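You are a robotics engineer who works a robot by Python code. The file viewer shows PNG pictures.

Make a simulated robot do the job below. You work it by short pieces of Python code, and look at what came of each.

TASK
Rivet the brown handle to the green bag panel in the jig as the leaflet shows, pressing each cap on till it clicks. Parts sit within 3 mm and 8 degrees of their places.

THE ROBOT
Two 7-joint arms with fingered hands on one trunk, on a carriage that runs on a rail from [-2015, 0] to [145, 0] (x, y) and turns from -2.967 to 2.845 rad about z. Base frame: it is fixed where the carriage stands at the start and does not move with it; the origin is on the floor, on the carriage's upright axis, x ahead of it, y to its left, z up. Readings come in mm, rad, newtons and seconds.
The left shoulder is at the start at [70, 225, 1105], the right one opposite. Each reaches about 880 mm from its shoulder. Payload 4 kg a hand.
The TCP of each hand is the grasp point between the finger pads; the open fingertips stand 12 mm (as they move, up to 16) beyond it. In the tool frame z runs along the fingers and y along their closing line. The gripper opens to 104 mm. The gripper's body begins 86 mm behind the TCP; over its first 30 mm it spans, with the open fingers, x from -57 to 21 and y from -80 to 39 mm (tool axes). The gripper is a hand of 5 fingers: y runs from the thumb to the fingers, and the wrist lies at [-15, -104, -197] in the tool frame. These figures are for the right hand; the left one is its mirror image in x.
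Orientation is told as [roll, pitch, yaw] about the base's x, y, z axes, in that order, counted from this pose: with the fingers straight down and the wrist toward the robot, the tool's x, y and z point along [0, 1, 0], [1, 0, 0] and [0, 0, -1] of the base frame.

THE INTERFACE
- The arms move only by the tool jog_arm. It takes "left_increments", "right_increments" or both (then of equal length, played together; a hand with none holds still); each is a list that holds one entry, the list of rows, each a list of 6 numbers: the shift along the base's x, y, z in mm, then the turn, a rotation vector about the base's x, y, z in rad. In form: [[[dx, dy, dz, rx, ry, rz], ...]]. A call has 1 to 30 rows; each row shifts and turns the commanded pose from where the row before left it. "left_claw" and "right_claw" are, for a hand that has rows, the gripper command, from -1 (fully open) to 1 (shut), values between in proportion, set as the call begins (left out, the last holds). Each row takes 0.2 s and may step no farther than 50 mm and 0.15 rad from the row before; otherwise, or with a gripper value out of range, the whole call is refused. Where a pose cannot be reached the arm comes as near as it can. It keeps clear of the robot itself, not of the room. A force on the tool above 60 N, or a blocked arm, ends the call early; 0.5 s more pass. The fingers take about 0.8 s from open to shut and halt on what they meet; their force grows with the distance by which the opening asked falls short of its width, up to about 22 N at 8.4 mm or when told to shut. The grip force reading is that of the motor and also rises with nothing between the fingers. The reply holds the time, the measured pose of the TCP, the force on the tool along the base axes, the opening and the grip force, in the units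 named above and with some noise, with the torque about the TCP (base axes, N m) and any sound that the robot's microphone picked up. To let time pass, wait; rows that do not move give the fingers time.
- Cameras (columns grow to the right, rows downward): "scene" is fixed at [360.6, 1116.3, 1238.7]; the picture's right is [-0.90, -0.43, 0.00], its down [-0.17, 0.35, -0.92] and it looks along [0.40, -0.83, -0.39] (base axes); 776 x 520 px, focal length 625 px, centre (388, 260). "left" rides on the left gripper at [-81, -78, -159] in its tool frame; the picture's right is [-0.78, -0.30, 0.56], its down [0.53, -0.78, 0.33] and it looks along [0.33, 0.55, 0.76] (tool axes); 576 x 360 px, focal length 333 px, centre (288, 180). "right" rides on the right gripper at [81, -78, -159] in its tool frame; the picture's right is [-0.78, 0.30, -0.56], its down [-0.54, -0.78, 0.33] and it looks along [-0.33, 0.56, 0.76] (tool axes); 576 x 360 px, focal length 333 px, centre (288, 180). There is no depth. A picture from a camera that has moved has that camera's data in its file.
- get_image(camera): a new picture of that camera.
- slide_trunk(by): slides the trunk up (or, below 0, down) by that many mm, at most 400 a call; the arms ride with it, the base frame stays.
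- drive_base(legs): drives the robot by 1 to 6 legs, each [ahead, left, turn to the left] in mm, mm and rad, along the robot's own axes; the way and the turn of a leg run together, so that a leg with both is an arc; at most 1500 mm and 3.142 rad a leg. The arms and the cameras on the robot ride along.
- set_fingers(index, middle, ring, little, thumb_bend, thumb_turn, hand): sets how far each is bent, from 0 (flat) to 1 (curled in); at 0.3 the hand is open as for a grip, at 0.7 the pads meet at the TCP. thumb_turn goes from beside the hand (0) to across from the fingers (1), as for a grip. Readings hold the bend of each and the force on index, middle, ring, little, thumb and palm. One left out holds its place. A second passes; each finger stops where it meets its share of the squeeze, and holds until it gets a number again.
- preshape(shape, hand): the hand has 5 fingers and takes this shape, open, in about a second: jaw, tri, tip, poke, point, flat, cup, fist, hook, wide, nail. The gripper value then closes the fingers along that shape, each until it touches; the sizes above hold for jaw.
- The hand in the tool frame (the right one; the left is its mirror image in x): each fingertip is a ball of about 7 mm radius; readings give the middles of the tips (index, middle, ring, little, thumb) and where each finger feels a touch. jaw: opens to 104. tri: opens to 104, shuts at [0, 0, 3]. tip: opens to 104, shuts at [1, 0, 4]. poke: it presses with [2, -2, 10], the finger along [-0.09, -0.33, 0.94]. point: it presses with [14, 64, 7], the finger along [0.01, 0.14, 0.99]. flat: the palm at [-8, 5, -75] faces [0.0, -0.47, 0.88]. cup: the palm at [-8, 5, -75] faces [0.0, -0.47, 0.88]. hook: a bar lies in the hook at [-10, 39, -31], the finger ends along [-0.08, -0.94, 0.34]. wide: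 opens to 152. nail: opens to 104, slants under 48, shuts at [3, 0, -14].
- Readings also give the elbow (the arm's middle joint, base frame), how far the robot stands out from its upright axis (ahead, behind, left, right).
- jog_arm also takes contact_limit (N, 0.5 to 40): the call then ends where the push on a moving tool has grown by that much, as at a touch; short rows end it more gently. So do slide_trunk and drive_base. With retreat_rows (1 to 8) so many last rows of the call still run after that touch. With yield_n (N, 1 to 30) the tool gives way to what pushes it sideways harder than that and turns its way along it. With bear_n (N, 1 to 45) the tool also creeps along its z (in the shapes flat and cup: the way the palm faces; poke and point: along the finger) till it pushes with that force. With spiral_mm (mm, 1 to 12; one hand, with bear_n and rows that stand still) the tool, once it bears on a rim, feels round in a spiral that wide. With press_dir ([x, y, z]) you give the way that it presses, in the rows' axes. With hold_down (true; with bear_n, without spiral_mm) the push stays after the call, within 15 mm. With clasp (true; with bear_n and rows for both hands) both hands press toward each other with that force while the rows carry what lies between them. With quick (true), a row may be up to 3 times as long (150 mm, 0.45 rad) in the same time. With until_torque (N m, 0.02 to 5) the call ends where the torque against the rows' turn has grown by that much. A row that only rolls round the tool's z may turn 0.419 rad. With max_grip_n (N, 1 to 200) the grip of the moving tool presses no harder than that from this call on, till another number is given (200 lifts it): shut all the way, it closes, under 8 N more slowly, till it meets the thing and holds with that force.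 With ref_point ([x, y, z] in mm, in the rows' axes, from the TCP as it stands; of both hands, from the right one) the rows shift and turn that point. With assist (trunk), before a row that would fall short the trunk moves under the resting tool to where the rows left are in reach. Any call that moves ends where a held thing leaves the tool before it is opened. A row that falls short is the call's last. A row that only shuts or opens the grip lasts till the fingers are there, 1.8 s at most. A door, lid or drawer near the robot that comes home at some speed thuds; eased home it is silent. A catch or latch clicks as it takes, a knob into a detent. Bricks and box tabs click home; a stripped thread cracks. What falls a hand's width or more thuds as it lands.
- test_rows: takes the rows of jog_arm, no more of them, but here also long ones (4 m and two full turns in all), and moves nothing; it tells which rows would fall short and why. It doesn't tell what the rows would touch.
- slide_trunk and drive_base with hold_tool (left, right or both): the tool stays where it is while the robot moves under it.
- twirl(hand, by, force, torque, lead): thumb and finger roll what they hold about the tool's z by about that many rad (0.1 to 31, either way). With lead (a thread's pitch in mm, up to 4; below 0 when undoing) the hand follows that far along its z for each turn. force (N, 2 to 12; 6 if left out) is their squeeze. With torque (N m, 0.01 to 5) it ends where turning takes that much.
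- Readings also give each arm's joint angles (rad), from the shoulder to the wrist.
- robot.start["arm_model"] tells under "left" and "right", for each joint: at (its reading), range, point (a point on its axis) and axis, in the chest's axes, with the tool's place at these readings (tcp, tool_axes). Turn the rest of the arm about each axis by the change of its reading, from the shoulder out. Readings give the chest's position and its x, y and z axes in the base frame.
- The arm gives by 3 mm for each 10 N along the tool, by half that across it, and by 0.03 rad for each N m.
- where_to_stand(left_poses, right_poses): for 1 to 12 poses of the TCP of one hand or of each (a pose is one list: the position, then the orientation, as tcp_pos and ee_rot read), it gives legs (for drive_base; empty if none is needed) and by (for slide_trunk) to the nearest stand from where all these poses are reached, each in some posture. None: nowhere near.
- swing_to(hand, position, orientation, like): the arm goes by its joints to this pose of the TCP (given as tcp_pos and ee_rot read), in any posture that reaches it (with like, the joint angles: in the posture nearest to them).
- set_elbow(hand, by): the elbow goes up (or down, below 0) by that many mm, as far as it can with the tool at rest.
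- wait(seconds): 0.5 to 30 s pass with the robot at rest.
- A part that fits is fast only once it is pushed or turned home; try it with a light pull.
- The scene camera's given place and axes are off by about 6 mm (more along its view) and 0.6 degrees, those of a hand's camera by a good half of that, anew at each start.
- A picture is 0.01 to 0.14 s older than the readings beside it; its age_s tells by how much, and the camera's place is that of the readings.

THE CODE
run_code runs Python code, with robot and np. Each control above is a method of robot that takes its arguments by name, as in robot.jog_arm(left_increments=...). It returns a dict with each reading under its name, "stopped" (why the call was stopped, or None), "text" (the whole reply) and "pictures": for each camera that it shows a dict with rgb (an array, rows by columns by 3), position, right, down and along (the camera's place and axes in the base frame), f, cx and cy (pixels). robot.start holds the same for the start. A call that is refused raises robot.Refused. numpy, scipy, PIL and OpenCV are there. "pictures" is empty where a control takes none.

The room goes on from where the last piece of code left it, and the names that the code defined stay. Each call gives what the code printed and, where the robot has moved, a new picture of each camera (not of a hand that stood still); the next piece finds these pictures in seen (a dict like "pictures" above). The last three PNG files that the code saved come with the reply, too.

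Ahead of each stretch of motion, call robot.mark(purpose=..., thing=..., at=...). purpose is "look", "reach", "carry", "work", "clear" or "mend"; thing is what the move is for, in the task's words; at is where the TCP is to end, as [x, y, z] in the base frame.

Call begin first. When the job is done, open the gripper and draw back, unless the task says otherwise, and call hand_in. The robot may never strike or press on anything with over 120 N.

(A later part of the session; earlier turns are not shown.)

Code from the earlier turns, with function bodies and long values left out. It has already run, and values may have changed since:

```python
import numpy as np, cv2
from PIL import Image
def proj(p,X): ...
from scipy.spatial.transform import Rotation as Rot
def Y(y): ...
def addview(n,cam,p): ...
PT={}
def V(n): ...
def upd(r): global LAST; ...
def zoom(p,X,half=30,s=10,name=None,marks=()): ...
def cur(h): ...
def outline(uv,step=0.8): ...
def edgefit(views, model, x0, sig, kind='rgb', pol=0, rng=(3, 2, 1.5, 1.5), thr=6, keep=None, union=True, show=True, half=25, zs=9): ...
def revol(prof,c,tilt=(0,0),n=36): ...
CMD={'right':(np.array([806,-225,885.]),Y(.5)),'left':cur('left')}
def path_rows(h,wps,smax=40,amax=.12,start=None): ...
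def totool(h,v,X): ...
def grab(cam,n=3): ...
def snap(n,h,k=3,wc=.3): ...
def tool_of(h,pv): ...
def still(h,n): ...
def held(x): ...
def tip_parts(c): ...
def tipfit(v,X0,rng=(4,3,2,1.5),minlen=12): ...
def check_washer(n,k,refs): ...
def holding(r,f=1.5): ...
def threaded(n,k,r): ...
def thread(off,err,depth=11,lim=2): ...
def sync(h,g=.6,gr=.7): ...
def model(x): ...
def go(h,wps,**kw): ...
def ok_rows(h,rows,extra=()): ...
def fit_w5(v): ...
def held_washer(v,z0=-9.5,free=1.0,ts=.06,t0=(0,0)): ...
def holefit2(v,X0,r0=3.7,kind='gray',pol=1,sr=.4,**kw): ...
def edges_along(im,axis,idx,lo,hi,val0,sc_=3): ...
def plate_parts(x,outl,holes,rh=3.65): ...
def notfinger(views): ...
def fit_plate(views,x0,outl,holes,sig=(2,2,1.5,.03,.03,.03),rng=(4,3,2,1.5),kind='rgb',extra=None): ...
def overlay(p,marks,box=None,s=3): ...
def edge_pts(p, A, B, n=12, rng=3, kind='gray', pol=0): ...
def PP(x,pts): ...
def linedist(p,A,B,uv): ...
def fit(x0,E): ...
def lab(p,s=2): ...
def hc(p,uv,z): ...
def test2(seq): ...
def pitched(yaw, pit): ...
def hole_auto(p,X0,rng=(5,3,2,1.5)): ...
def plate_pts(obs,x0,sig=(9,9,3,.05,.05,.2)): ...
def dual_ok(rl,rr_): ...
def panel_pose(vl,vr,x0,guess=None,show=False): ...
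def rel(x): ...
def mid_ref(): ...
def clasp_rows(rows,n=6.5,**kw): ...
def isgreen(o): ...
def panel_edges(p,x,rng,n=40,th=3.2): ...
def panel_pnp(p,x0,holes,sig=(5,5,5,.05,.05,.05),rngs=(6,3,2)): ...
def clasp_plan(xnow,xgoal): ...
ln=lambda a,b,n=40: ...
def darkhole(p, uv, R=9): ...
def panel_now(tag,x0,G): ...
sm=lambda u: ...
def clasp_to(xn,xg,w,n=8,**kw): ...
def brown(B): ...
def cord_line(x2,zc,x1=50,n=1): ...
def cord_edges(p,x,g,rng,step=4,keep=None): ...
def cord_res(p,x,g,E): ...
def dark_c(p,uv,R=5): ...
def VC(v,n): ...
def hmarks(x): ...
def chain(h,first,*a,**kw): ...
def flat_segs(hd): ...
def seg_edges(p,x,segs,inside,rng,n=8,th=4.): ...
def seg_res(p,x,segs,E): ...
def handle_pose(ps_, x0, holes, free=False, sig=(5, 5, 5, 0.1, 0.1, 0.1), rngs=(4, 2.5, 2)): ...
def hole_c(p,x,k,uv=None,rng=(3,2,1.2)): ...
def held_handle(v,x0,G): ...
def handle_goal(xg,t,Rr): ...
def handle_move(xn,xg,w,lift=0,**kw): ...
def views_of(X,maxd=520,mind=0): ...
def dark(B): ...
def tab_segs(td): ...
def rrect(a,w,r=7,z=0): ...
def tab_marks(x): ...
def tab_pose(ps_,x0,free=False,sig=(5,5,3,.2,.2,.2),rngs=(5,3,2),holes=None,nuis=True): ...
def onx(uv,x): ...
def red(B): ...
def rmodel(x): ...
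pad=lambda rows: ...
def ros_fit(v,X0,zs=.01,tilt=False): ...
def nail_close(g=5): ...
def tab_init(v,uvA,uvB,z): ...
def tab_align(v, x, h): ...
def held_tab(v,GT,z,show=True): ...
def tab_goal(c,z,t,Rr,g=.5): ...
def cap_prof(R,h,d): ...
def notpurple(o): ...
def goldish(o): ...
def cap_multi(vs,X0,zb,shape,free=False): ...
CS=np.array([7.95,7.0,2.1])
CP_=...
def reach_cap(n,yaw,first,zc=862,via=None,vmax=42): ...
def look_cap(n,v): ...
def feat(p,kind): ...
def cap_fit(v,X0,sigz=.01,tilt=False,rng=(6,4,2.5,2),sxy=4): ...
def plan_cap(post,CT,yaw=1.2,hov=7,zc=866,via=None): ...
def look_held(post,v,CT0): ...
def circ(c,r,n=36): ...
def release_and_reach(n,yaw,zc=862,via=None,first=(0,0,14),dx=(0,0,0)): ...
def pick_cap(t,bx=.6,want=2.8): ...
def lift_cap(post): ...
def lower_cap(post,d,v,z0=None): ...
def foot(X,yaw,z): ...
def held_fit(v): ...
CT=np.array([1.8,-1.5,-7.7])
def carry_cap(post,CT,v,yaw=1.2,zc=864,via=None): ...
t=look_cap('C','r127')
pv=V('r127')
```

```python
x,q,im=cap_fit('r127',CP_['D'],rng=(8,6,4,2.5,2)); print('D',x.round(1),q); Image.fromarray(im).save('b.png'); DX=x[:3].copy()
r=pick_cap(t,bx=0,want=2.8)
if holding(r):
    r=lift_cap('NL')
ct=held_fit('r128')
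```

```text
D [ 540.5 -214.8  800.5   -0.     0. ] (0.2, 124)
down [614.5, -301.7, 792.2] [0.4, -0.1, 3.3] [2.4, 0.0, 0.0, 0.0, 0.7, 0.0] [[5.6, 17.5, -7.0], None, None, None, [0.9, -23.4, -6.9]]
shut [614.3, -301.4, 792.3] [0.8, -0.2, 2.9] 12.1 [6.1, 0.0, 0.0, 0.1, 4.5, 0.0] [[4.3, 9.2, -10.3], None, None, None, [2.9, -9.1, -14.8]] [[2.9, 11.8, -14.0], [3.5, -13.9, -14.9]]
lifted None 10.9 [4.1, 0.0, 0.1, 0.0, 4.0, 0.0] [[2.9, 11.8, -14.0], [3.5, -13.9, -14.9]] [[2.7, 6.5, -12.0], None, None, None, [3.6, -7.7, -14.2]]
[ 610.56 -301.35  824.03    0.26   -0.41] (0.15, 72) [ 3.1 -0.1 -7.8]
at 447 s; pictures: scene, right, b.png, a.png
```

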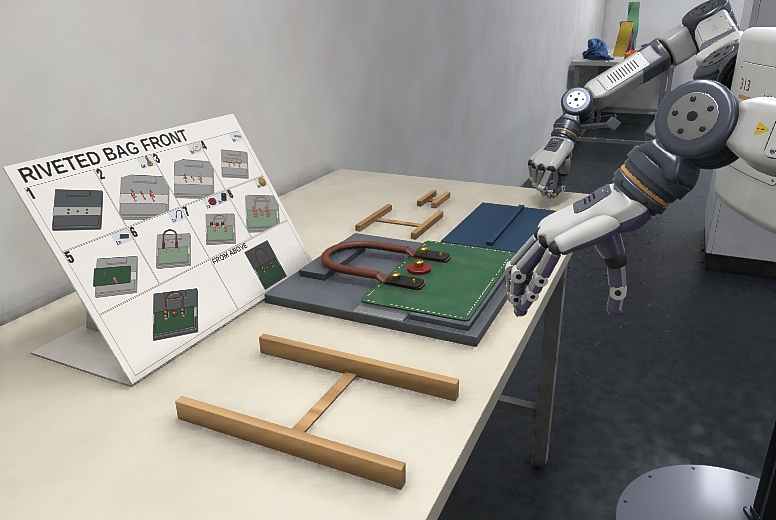

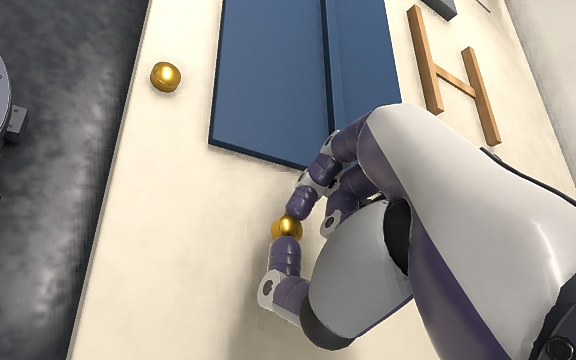

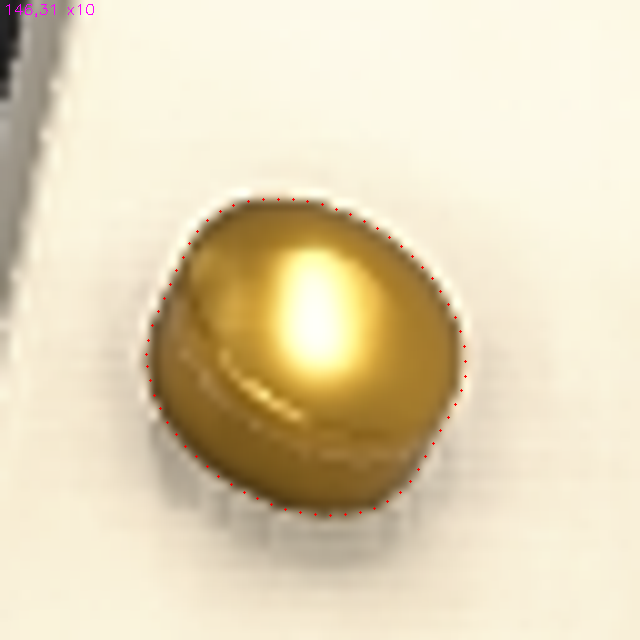

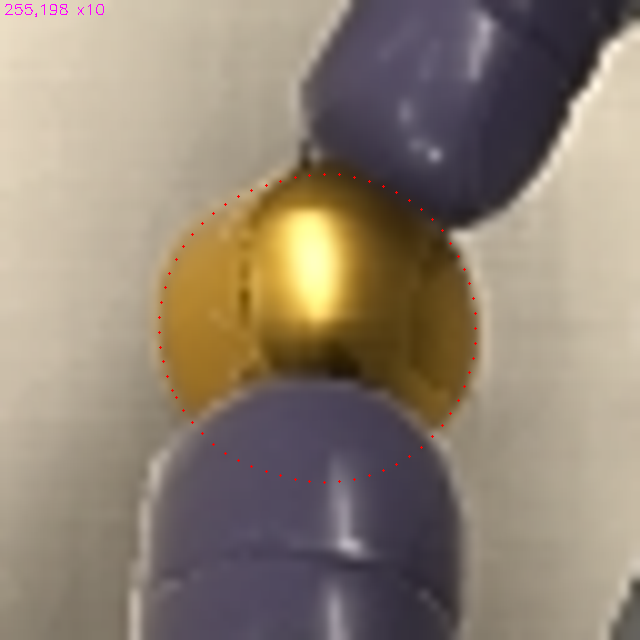

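```python
CP_['D']=DX
ims=[]
for v in ['r128','r124']:
    pv=V(v); p_,R_=tool_of('right',pv)
    x,q,im=cap_fit(v,p_+R_@np.array([2.8,-1.1,-7.8]),sigz=.01,tilt=False); print(x.round(2),q,totool('right',v,x[:3]).round(1))
    ims.append(zoom(pv,x[:3]+[0,0,4],24,14,marks=[circ(x[:3],7.95,50),circ(x[:3]+[0,0,7],7.95,50)]))
Image.fromarray(np.hstack(ims)).save('a.png')
addview('s128','scene',grab('scene',3)); ps=V('s128'); p_,R_=tool_of('right',V('r128')); c_=p_+R_@np.array([3.3,-.6,-7.8])
Image.fromarray(zoom(ps,c_,20,18,marks=[outline(proj(ps,revol(cap_prof(*CS),c_)),1.5)[0]])).save('b.png')
```

```text
[ 609.1  -302.47  824.03   -0.      0.  ] (0.35, 76) [ 4.1 -1.7 -7.8]
[ 942.88 -177.84  823.12   -0.      0.  ] (0.32, 74) [ 1.8 -1.5 -7.8]
at 447 s; pictures: a.png, b.png
```

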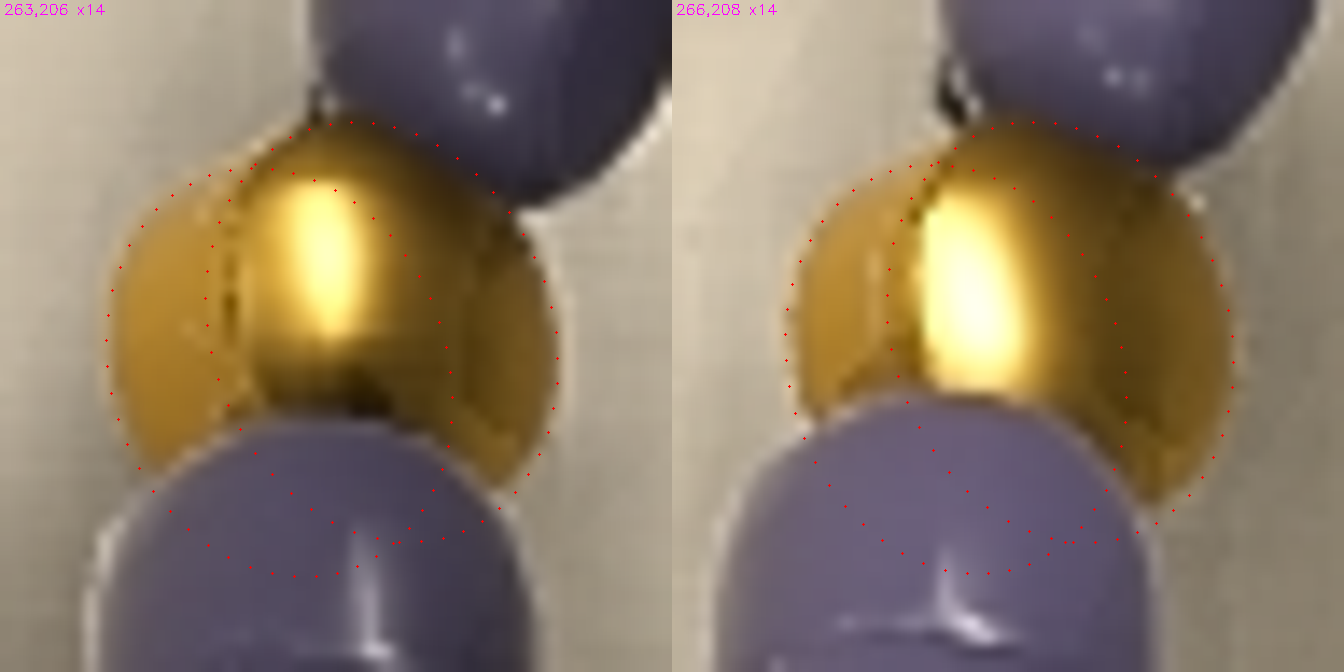

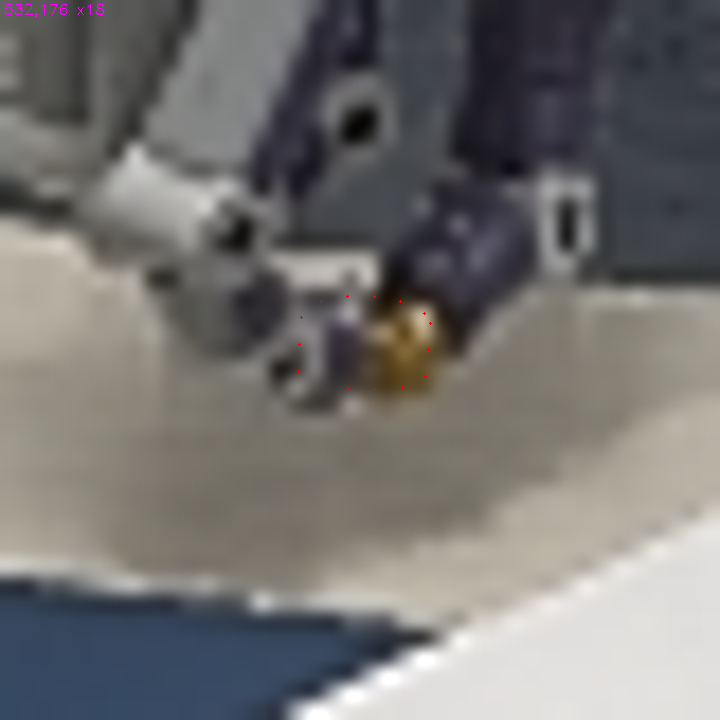

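```python
CT=np.array([3.7,-1.3,-7.6])
r=carry_cap('NL',CT,'129',zc=864)
```

```text
[712.01909859 289.40131625 848.6186062 ] 19 True
t 451.3 right pos [710.6, 286.8, 847.8] rot [0.001, 0.001, 1.201] F [0.2, -0.3, 0.5] T [0.01, 0.01, 0.0] w 11.0 ff [5.3, 0.0, 0.1, 0.1, 5.3, 0.0]
   > right_touch: [[3.3, 6.7, -11.1], -, -, -, [3.2, -9.4, -12.9]]
   > right joints allow a turn about the tool's z of: [2.094, -1.222]
   meas-cmd [-1.4 -2.6 -0.8] [-0.001  0.001  0.001]
cam tcp [710.9 286.9 847.9] cap [706.9 287.  855.5] post-cap [  1.2   2.5 -13.3] cmd [712.  289.4 848.6]
at 451 s; pictures: scene, right, a.png
```

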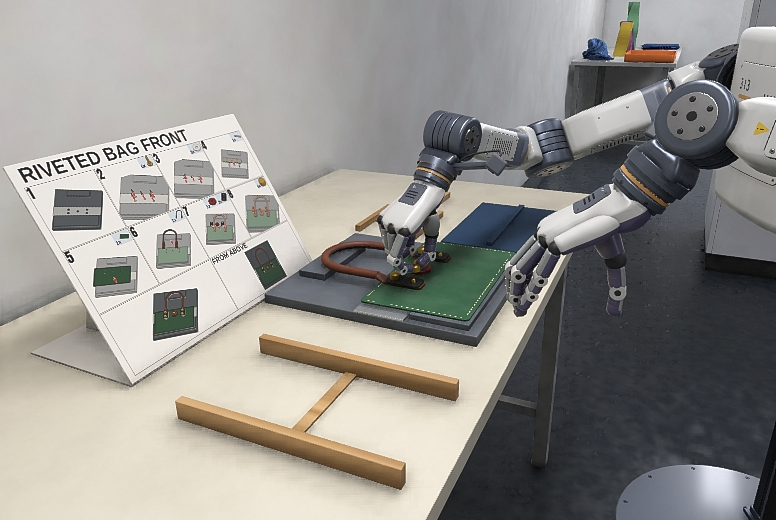

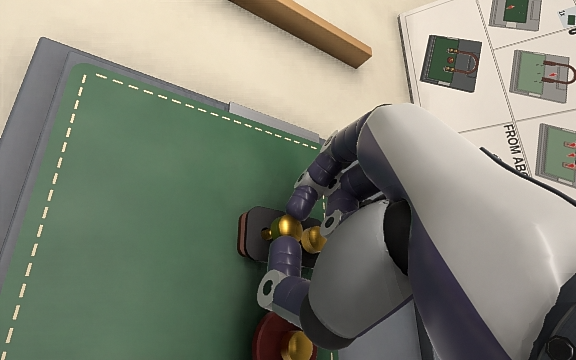

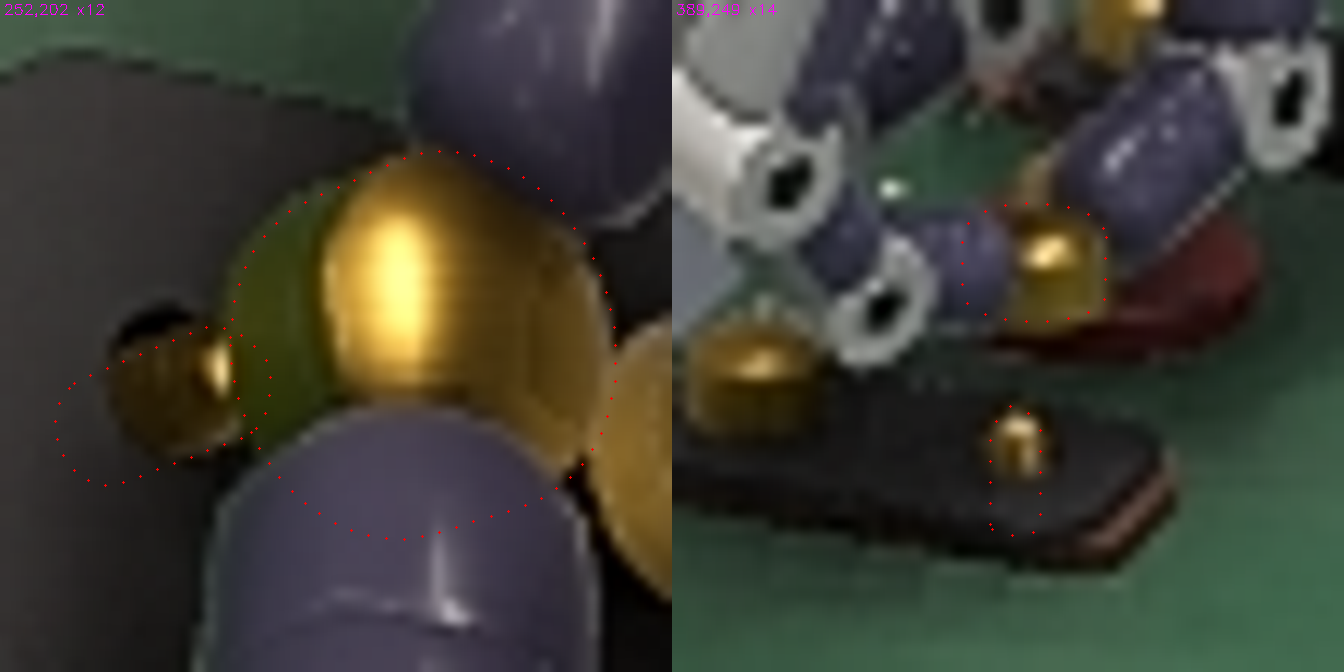

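```python
def lower_cap2(post,CT,d,v):
    Rt=CMD['right'][1]; want=PT['u'+post]-Rt@CT
    p=CMD['right'][0]+[d[0],d[1],0]
    r=go('right',[(np.r_[p[:2],839.],None,5)],contact_limit=3,quiet=True)
    if not r['stopped']:
        q=grab('right',1); pc=tool_of('right',q)[0] if False else cur('right')[0]
        e=(want-pc)[:2]; print('residual',e.round(1)); e=e*.8*(np.linalg.norm(e)>.9)
        p=CMD['right'][0]+[e[0],e[1],0]
        r=go('right',[(np.r_[p[:2],837.],None,3),(np.r_[p[:2],827.5],None,2)],contact_limit=3,quiet=True)
    print(r['stopped'],r['right_tcp_pos'],want.round(1),r['right_force'],r['right_finger forces'],r['right_fingertips'][::4],r.get('right_touch'),[l for l in r['text'].split('\n') if 'sound' in l or 'click' in l])
    snap('r'+v,'right'); addview('s'+v,'scene',grab('scene',3))
    Image.fromarray(np.hstack([zoom(V('r'+v),PT['u'+post],42,8),zoom(V('s'+v),PT['u'+post],24,14)])).save('a.png')
    return r
r=lower_cap2('NL',CT,(.9,1.7),'130')
```

```text
residual [-0.2  0.5]
stopped in row 6 (right hand): the force on the tool changed by as much as was asked; the commanded pose now lies on the row's line, as far along as the tool got [712.8, 289.9, 830.6] [712.  289.4 834.6] [0.6, 0.9, -0.6] [5.2, 0.0, 0.0, 0.1, 4.6, 0.2] [[2.9, 11.8, -14.0], [3.5, -13.9, -14.9]] [[3.9, 6.8, -11.0], None, None, None, [3.7, -9.2, -13.1]] []
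at 454 s; pictures: scene, right, a.png
```

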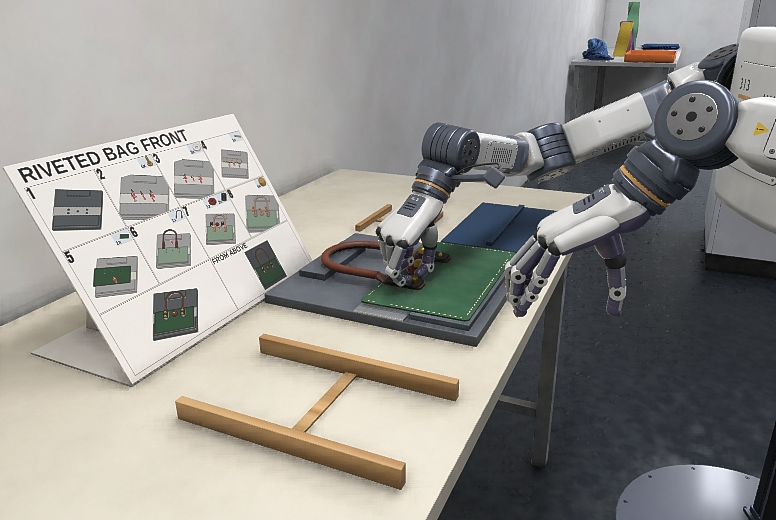

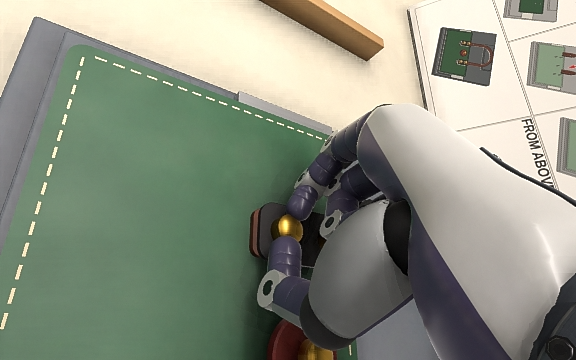

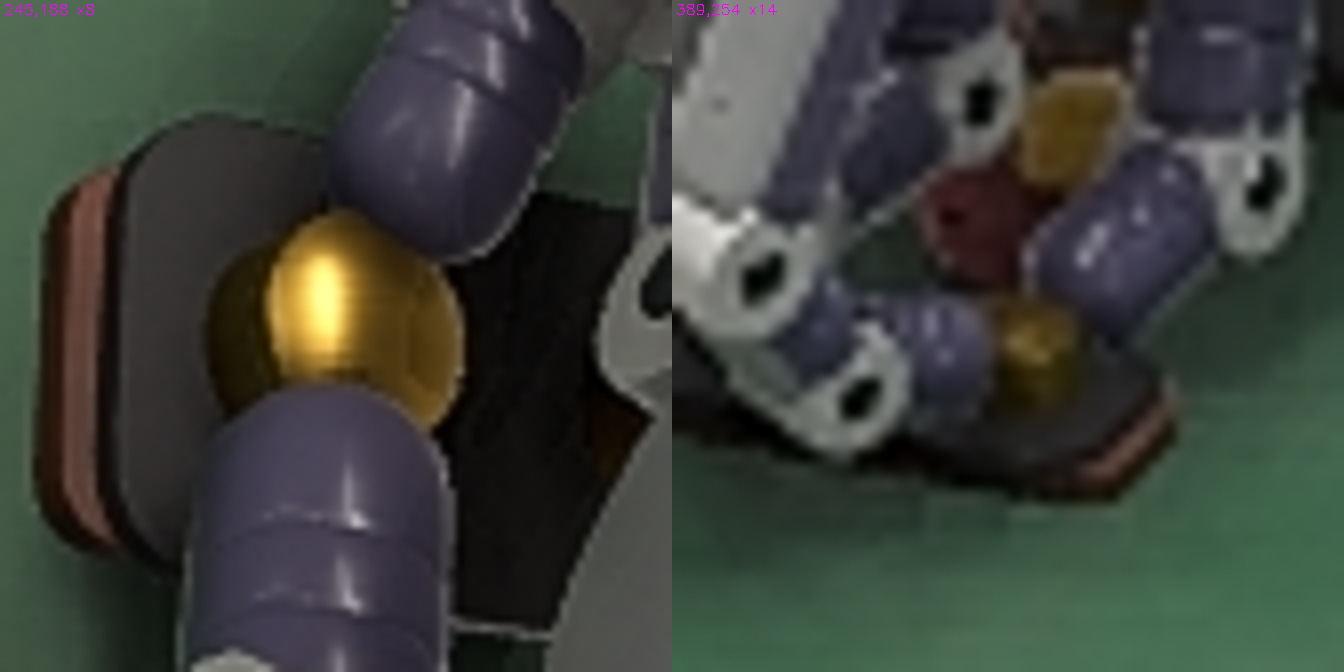

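```python
r=release_and_reach('D',1.5,zc=862)
if r is not None:
    t=look_cap('D','r131')
    addview('s131','scene',grab('scene',3))
    Image.fromarray(zoom(V('s131'),PT['uM'],40,10)).save('b.png')
```

```text
open 28.5 [0.0, 0.0, 0.0, 0.1, 0.1, 0.0] None
t 459.7 right pos [543.8, -215.3, 806.6] rot [0.0, 0.003, 1.498] F [-0.2, -0.1, -0.8] T [-0.02, 0.0, 0.02] w 28.5 ff [0.1, 0.0, 0.0, 0.0, 0.0, 0.1]
   > right joints allow a turn about the tool's z of: [0.349, -3.142]
   meas-cmd [ 0.5 -1.1  0.3] [-0.003  0.    -0.002]
D [ 540.1 -217.3  800.5] (0.32, 111) tool [ 3.2 -2.4  5.7]
at 460 s; pictures: scene, right, a.png, b.png
```

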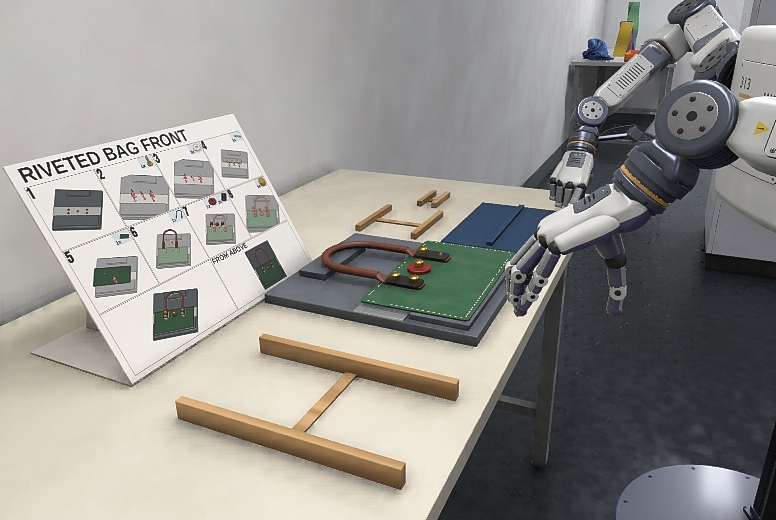

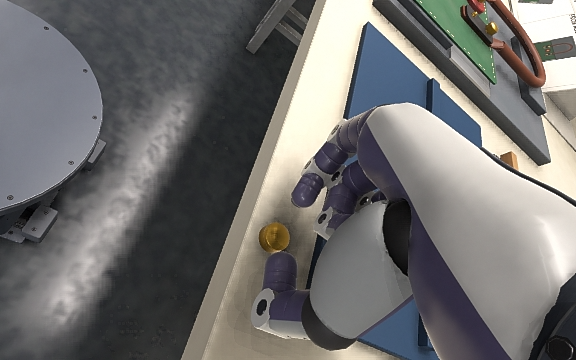

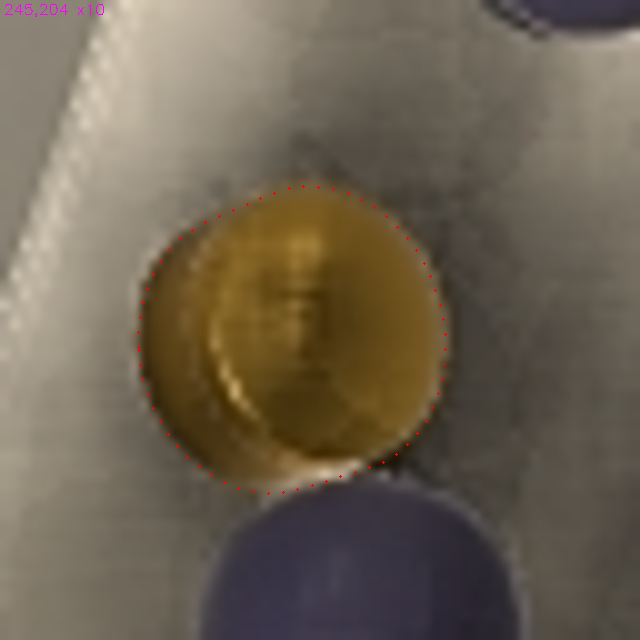

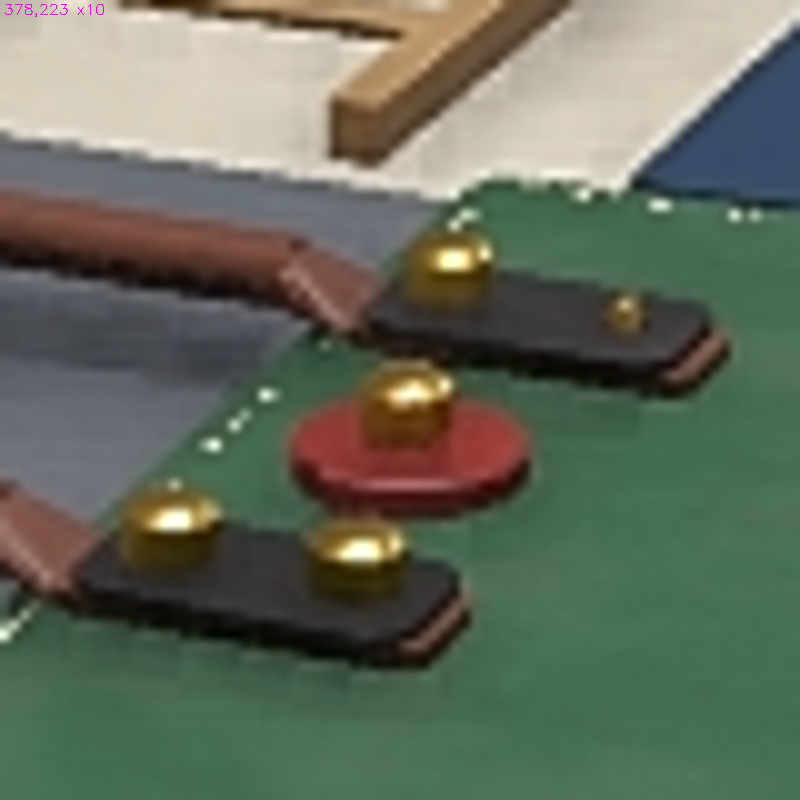

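```python
r=pick_cap(t,bx=0,want=2.8)
if holding(r):
    r=lift_cap('NR')
snap('r132','right'); pv=V('r132'); p_,R_=tool_of('right',pv)
x,q,im=cap_fit('r132',p_+R_@np.array([2.5,-1.3,-7.7]),sigz=.01,tilt=False); ct=totool('right','r132',x[:3]); print(x.round(2),q,ct.round(1))
Image.fromarray(zoom(pv,x[:3]+[0,0,4],24,14,marks=[circ(x[:3],7.95,50),circ(x[:3]+[0,0,7],7.95,50)])).save('a.png')
```

```text
down [543.1, -214.4, 792.6] [-0.5, 0.0, 2.9] [1.4, 0.0, 0.0, 0.0, 0.7, 0.0] [[5.7, 16.7, -7.5], None, None, None, [2.2, -21.5, -7.0]]
shut [542.9, -214.5, 792.2] [0.4, 0.1, 3.0] 12.7 [6.9, 0.1, 0.1, 0.0, 4.9, 0.0] [[3.3, 10.3, -10.2], None, None, None, [2.4, -9.5, -13.0]] [[2.5, 11.9, -14.7], [2.3, -14.3, -16.3]]
lifted None 11.4 [4.2, 0.1, 0.1, 0.0, 4.1, 0.1] [[3.9, 12.1, -14.0], [4.0, -13.7, -15.6]] [[2.2, 6.3, -11.6], None, None, None, [1.8, -9.6, -12.0]]
[ 539.82 -216.66  823.57   -0.      0.  ] (0.1, 74) [ 2.6 -1.2 -7.7]
at 464 s; pictures: scene, right, a.png
```

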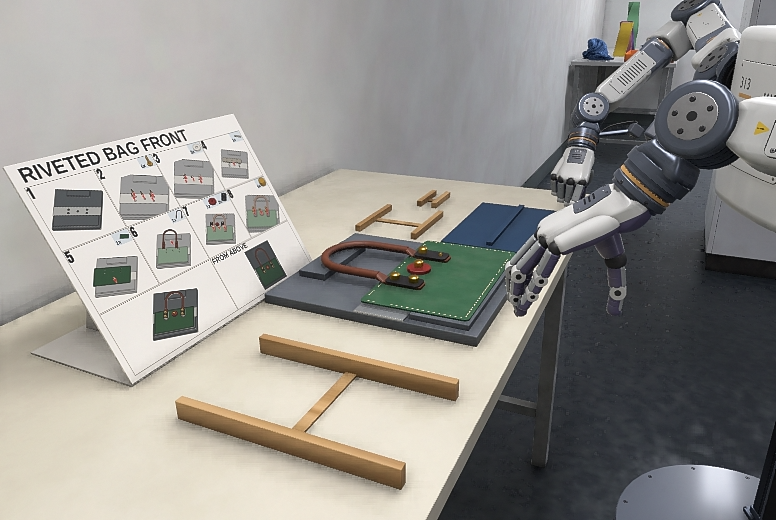

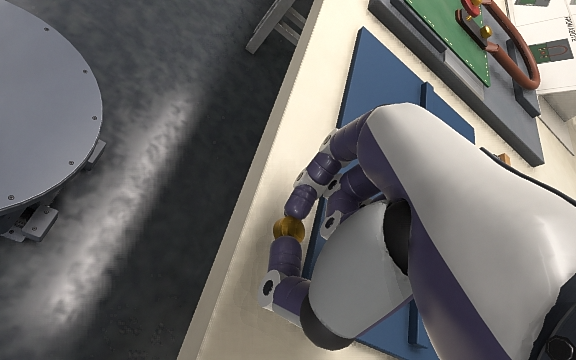

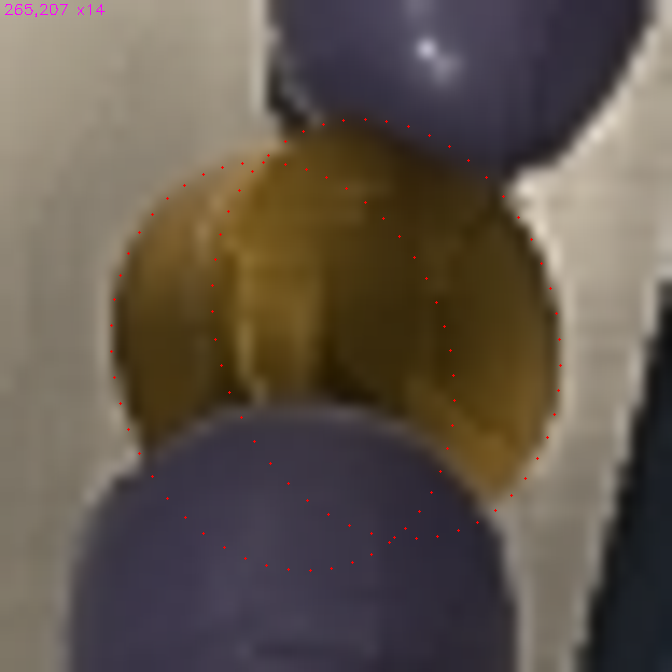

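```python
CT=np.array([2.4,-1.1,-7.6])
r=carry_cap('NR',CT,'133',yaw=.93,zc=864)
```

```text
[710.35484435 169.37079868 848.49707601] 15 True
t 467.6 right pos [710.3, 171.4, 848.6] rot [-0.004, -0.002, 0.937] F [-0.5, 0.0, 0.7] T [-0.01, -0.02, 0.03] w 11.3 ff [4.0, 0.0, 0.0, 0.1, 4.0, 0.1]
   > right_touch: [[2.3, 6.8, -11.6], -, -, -, [2.4, -9.0, -11.6]]
   > right joints allow a turn about the tool's z of: [2.618, -3.142]
   meas-cmd [-0.1  2.   0.1] [-0.001 -0.004  0.007]
cam tcp [710.7 170.9 849.2] cap [708.1 171.5 856.8] post-cap [ -0.3  -1.6 -14.7] cmd [710.4 169.4 848.5]
at 468 s; pictures: scene, right, a.png
```

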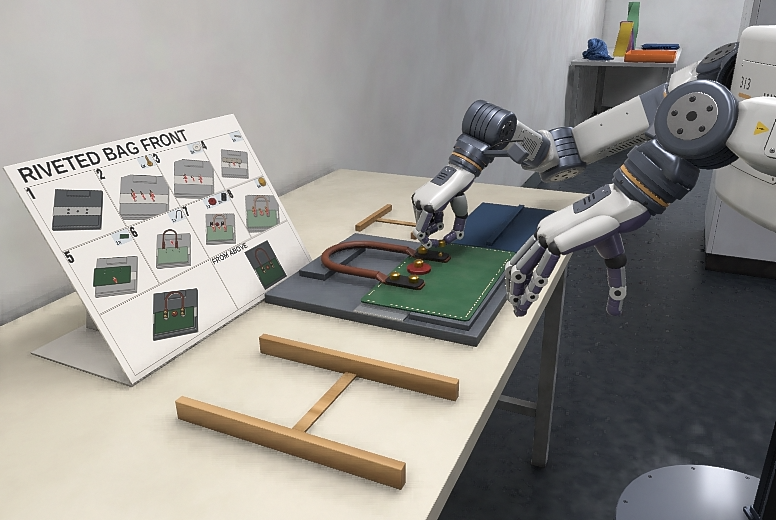

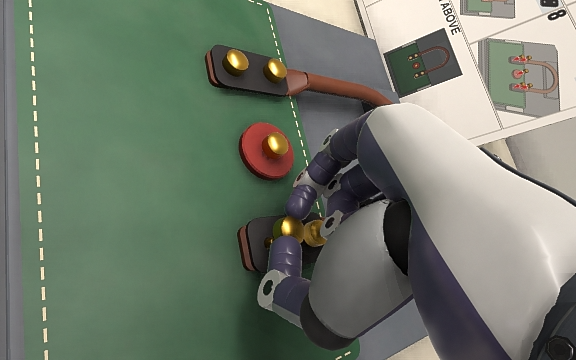

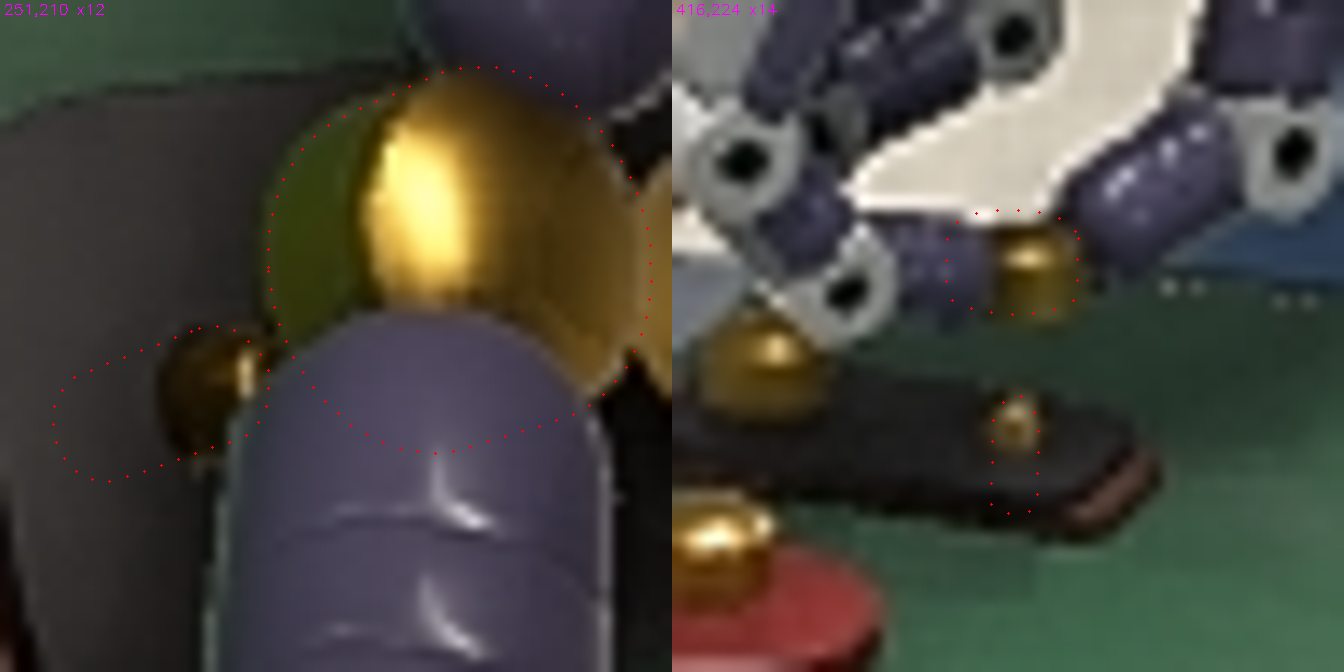

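```python
r=lower_cap2('NR',CT,(0,-.6),'134')
```

```text
residual [ 0.6 -0.4]
stopped in row 6 (right hand): the force on the tool changed by as much as was asked; the commanded pose now lies on the row's line, as far along as the tool got [711.5, 169.1, 831.7] [710.4 169.4 834.5] [0.8, 0.2, 1.7] [5.7, 0.0, 0.1, 0.1, 5.7, 0.1] [[3.5, 11.6, -13.1], [4.0, -13.7, -15.6]] [[2.3, 7.4, -9.9], None, None, None, [2.6, -9.2, -11.8]] []
at 470 s; pictures: scene, right, a.png
```

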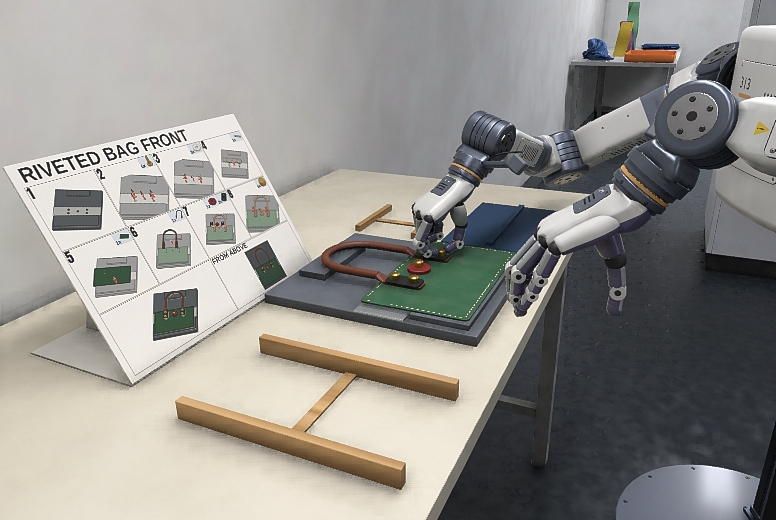

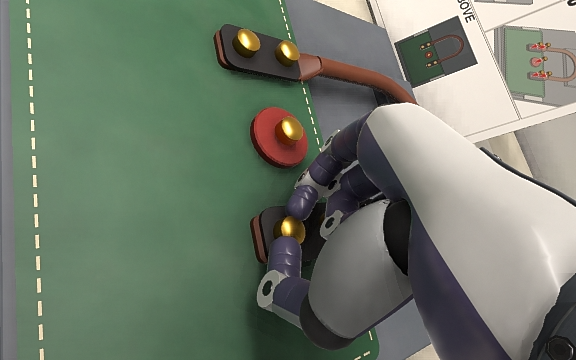

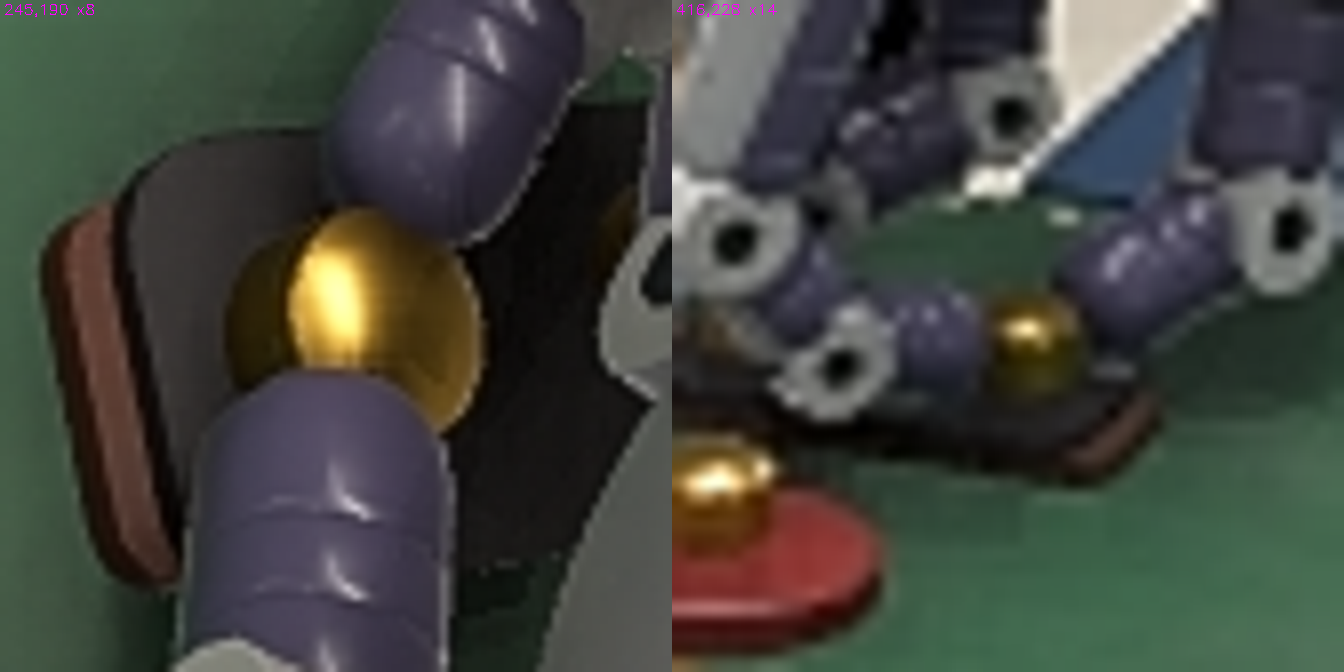

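```python
FD=np.array([-.09,-.33,.94]); FD/=np.linalg.norm(FD); PP=np.array([2.,-2,10])
def Rpoke(yaw):
    Rt=Y(yaw); f=Rt@FD; ax=np.cross(f,[0,0,-1.]); return Rot.from_rotvec(ax/np.linalg.norm(ax)*np.arccos(-f[2])).as_matrix()@Rt
RP=Rpoke(.93); sync('right'); p0=CMD['right'][0]
goal=np.r_[PT['uNR'][:2],874.]-RP@PP
rr_=path_rows('right',[(p0+[0,0,18],None,9),(goal,RP,11)])
print(goal,len(rr_[0]),ok_rows('right',rr_[0],[[0,0,-32,0,0,0]]))
if ok_rows('right',rr_[0],[[0,0,-32,0,0,0]]):
    robot.mark(purpose='clear',thing='gold cap',at=[float(a) for a in goal])
    r=go('right',still('right',2),claw=.46,max_grip_n=200,quiet=True); print('open',r['right_width'],r['right_finger forces'],r['stopped'])
    r=go('right',rr_)
    robot.mark(purpose='reach',thing='gold cap',at=[float(a) for a in goal-[0,0,27]])
    r=upd(robot.preshape(shape='poke',hand='right')); print(r['text'])
    snap('r135','right'); addview('s135','scene',grab('scene',3))
    Image.fromarray(zoom(V('s135'),PT['uM']+[0,0,30],56,8)).save('a.png')
    Image.fromarray(V('r135')['rgb']).resize((1152,720),Image.BICUBIC).save('b.png')
```

```text
[709.29027975 167.07021977 883.87703733] 6 True
open 27.9 [0.1, 0.0, 0.1, 0.0, 0.0, 0.0] None
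t 473.4 right pos [706.8, 166.1, 883.3] rot [0.099, -0.331, 0.912] F [-0.8, -0.7, 0.1] T [0.01, -0.03, 0.0] w 28.0 ff [0.0, 0.0, 0.1, 0.0, 0.0, 0.0]
   > right joints allow a turn about the tool's z of: [1.396, -3.491]
   meas-cmd [-2.5 -1.  -0.6] [-0.002  0.006 -0.001]
time_s: 475.0
left_tcp_pos: [450.2, 469.5, 930.8]
left_ee_rot: [0.0, 0.006, 0.207]
left_force: [0.5, 1.1, -0.2]
left_torque: [0.02, -0.01, -0.01]
left_width: 82.3
left_grasp_force: 0.1
left_shape: jaw
left_bend: [0.38, 0.38, 0.38, 0.41, 0.39, 0.98]
left_finger forces: [0.1, 0.0, 0.1, 0.0, 0.1, 0.0]
left_fingertips: [[-6.1, 47.4, 5.6], [10.7, 48.6, 4.3], [27.5, 48.5, -0.4], [41.8, 45.8, -14.5], [-0.3, -48.6, 3.1]]
left_joint angles: [1.635, 1.466, -1.567, 2.25, 1.236, -1.098, 0.677]
left_elbow: [46.4, 568.3, 1115.4]
right_tcp_pos: [706.8, 166.1, 882.9]
right_ee_rot: [0.099, -0.331, 0.912]
right_force: [0.7, 0.1, 0.1]
right_torque: [0.02, 0.0, -0.01]
right_width: 0.0
right_grasp_force: 0.0
right_shape: poke
right_bend: [0.68, 0.9, 0.93, 0.93, 1.0, 0.94]
right_finger forces: [0.0, 0.1, 0.0, 0.0, 0.0, 0.0]
right_fingertips: [[2.2, 5.3, 4.6], [-9.2, -2.4, -40.7], [-24.5, -7.6, -50.7], [-39.2, -9.3, -56.1], [11.3, 0.6, -39.2]]
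right_joint angles: [0.771, 0.621, -0.799, 1.969, 0.684, -1.061, 0.506]
right_elbow: [563.1, -271.6, 915.2]
trunk travel left (down, up): [-604.0, 336.0]
robot x, y, heading: [143.1, 4.9, 0.4]
stands out: [625.0, 2243.0, 1038.0, 489.0]
chest position: [146.1, 0.8, 1108.9]
chest axes: [[0.922, 0.3872, 0.0], [-0.3872, 0.922, 0.0], [0.0, 0.0, 1.0]]
at 475 s; pictures: scene, right, a.png, b.png
```

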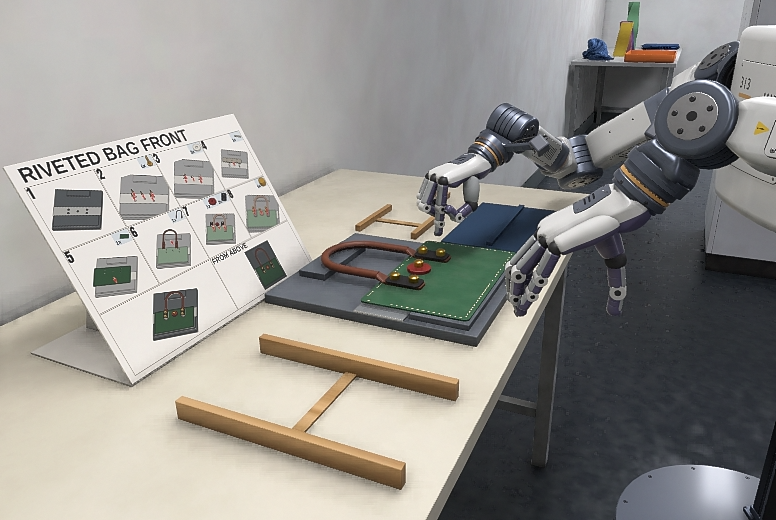

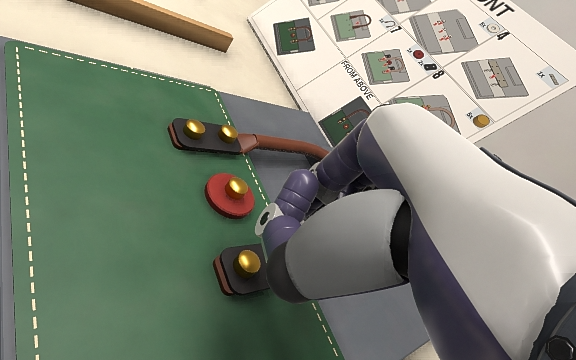

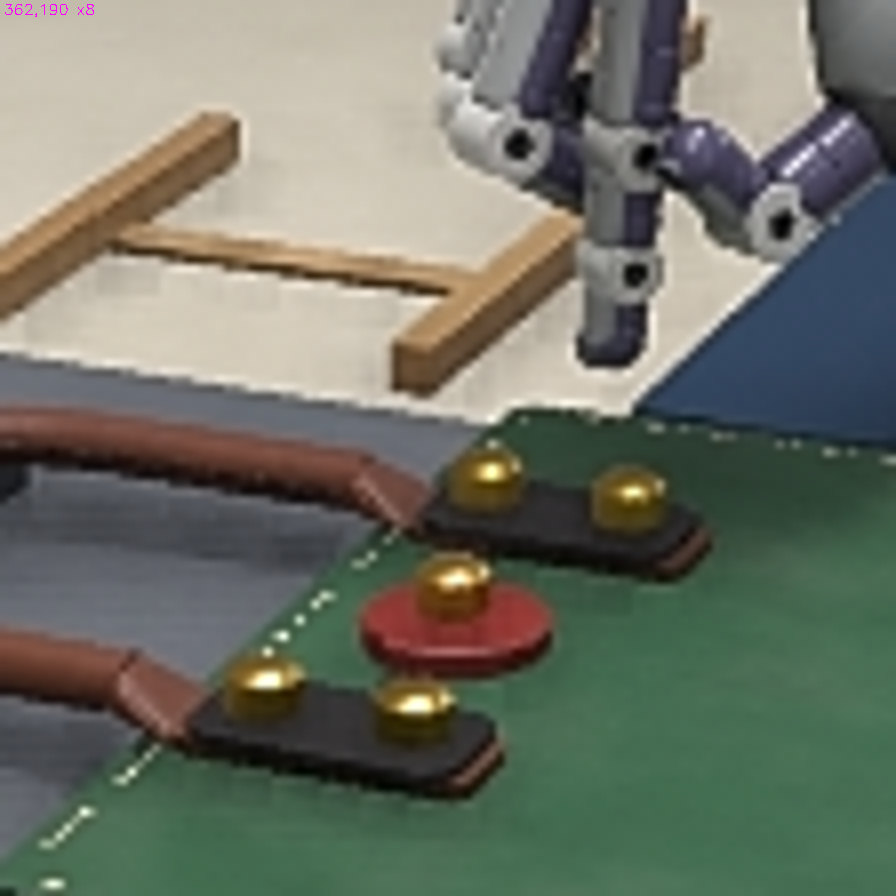

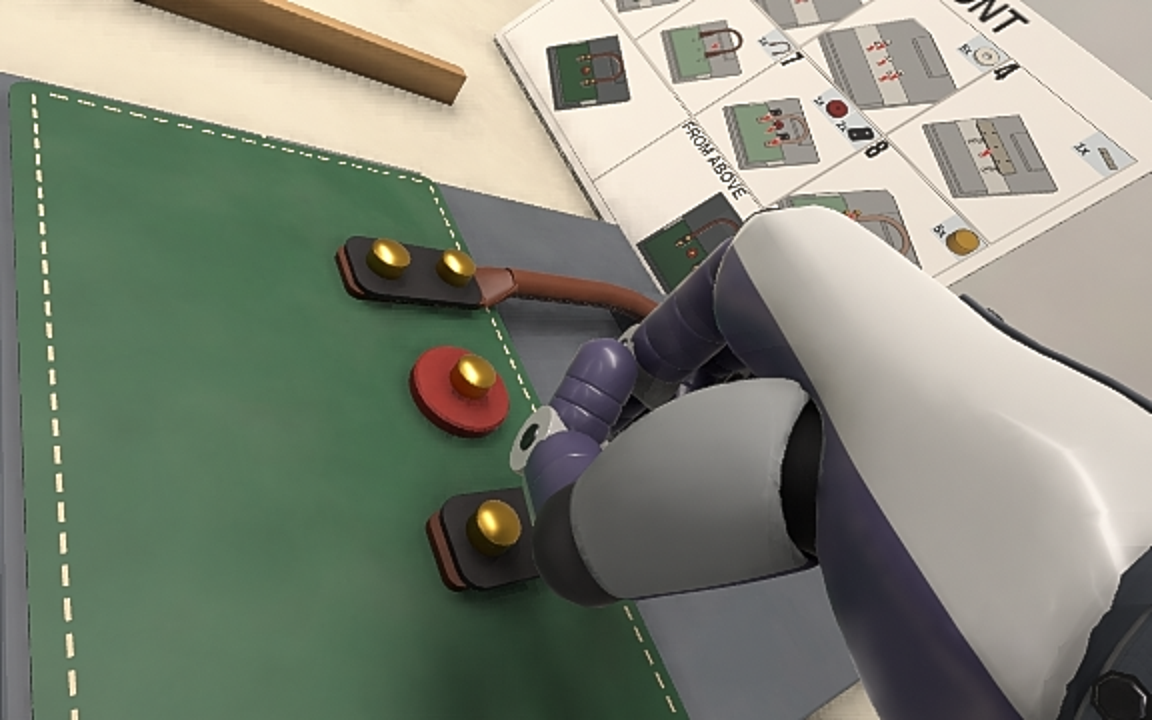

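```python
a=robot.get_image(camera='right'); print([k for k in a.keys()]); print(a['text'][:600])
pv=V('r135'); ps=V('s135'); p_,R_=tool_of('right',pv); print(p_)
ims=[]
for k in ['NR','M','NL','FL']:
    X0=np.r_[PT['u'+k][:2],838.]
    x,q,im=edgefit([pv],lambda x:[revol(cap_prof(*CS),x[:3],(0,0),48)],X0,[.5,.5,3],'rgb',0,rng=(3,2,1.5),half=20,zs=10,thr=5)
    print(k,(x-X0).round(1),q); ims.append(im[0])
Image.fromarray(np.hstack(ims)).save('a.png')
def ball(c,r=7,n=400):
    g=np.random.default_rng(0).normal(size=(n,3)); return c+r*g/np.linalg.norm(g,axis=1)[:,None]
Image.fromarray(np.hstack([zoom(ps,p_,20,16,marks=[outline(proj(ps,ball(p_+R_@np.array(c))),1)[0]]) for c in ([2.2,5.3,4.6],[2.6,.3,3.4])])).save('b.png')
```

```text
['stopped', 'text', 'taken', 'pictures']
taken
[707.40167885 166.05967004 882.94274448]
NR [-0.8 -1.1  2.8] (0.17, 103)
M [-0.5 -1.4  2.8] (0.15, 80)
NL [ 0.2 -0.2  0.1] (0.12, 74)
FL [ 0.3 -0.2 -0.2] (0.1, 63)
at 475 s; pictures: a.png, b.png
```

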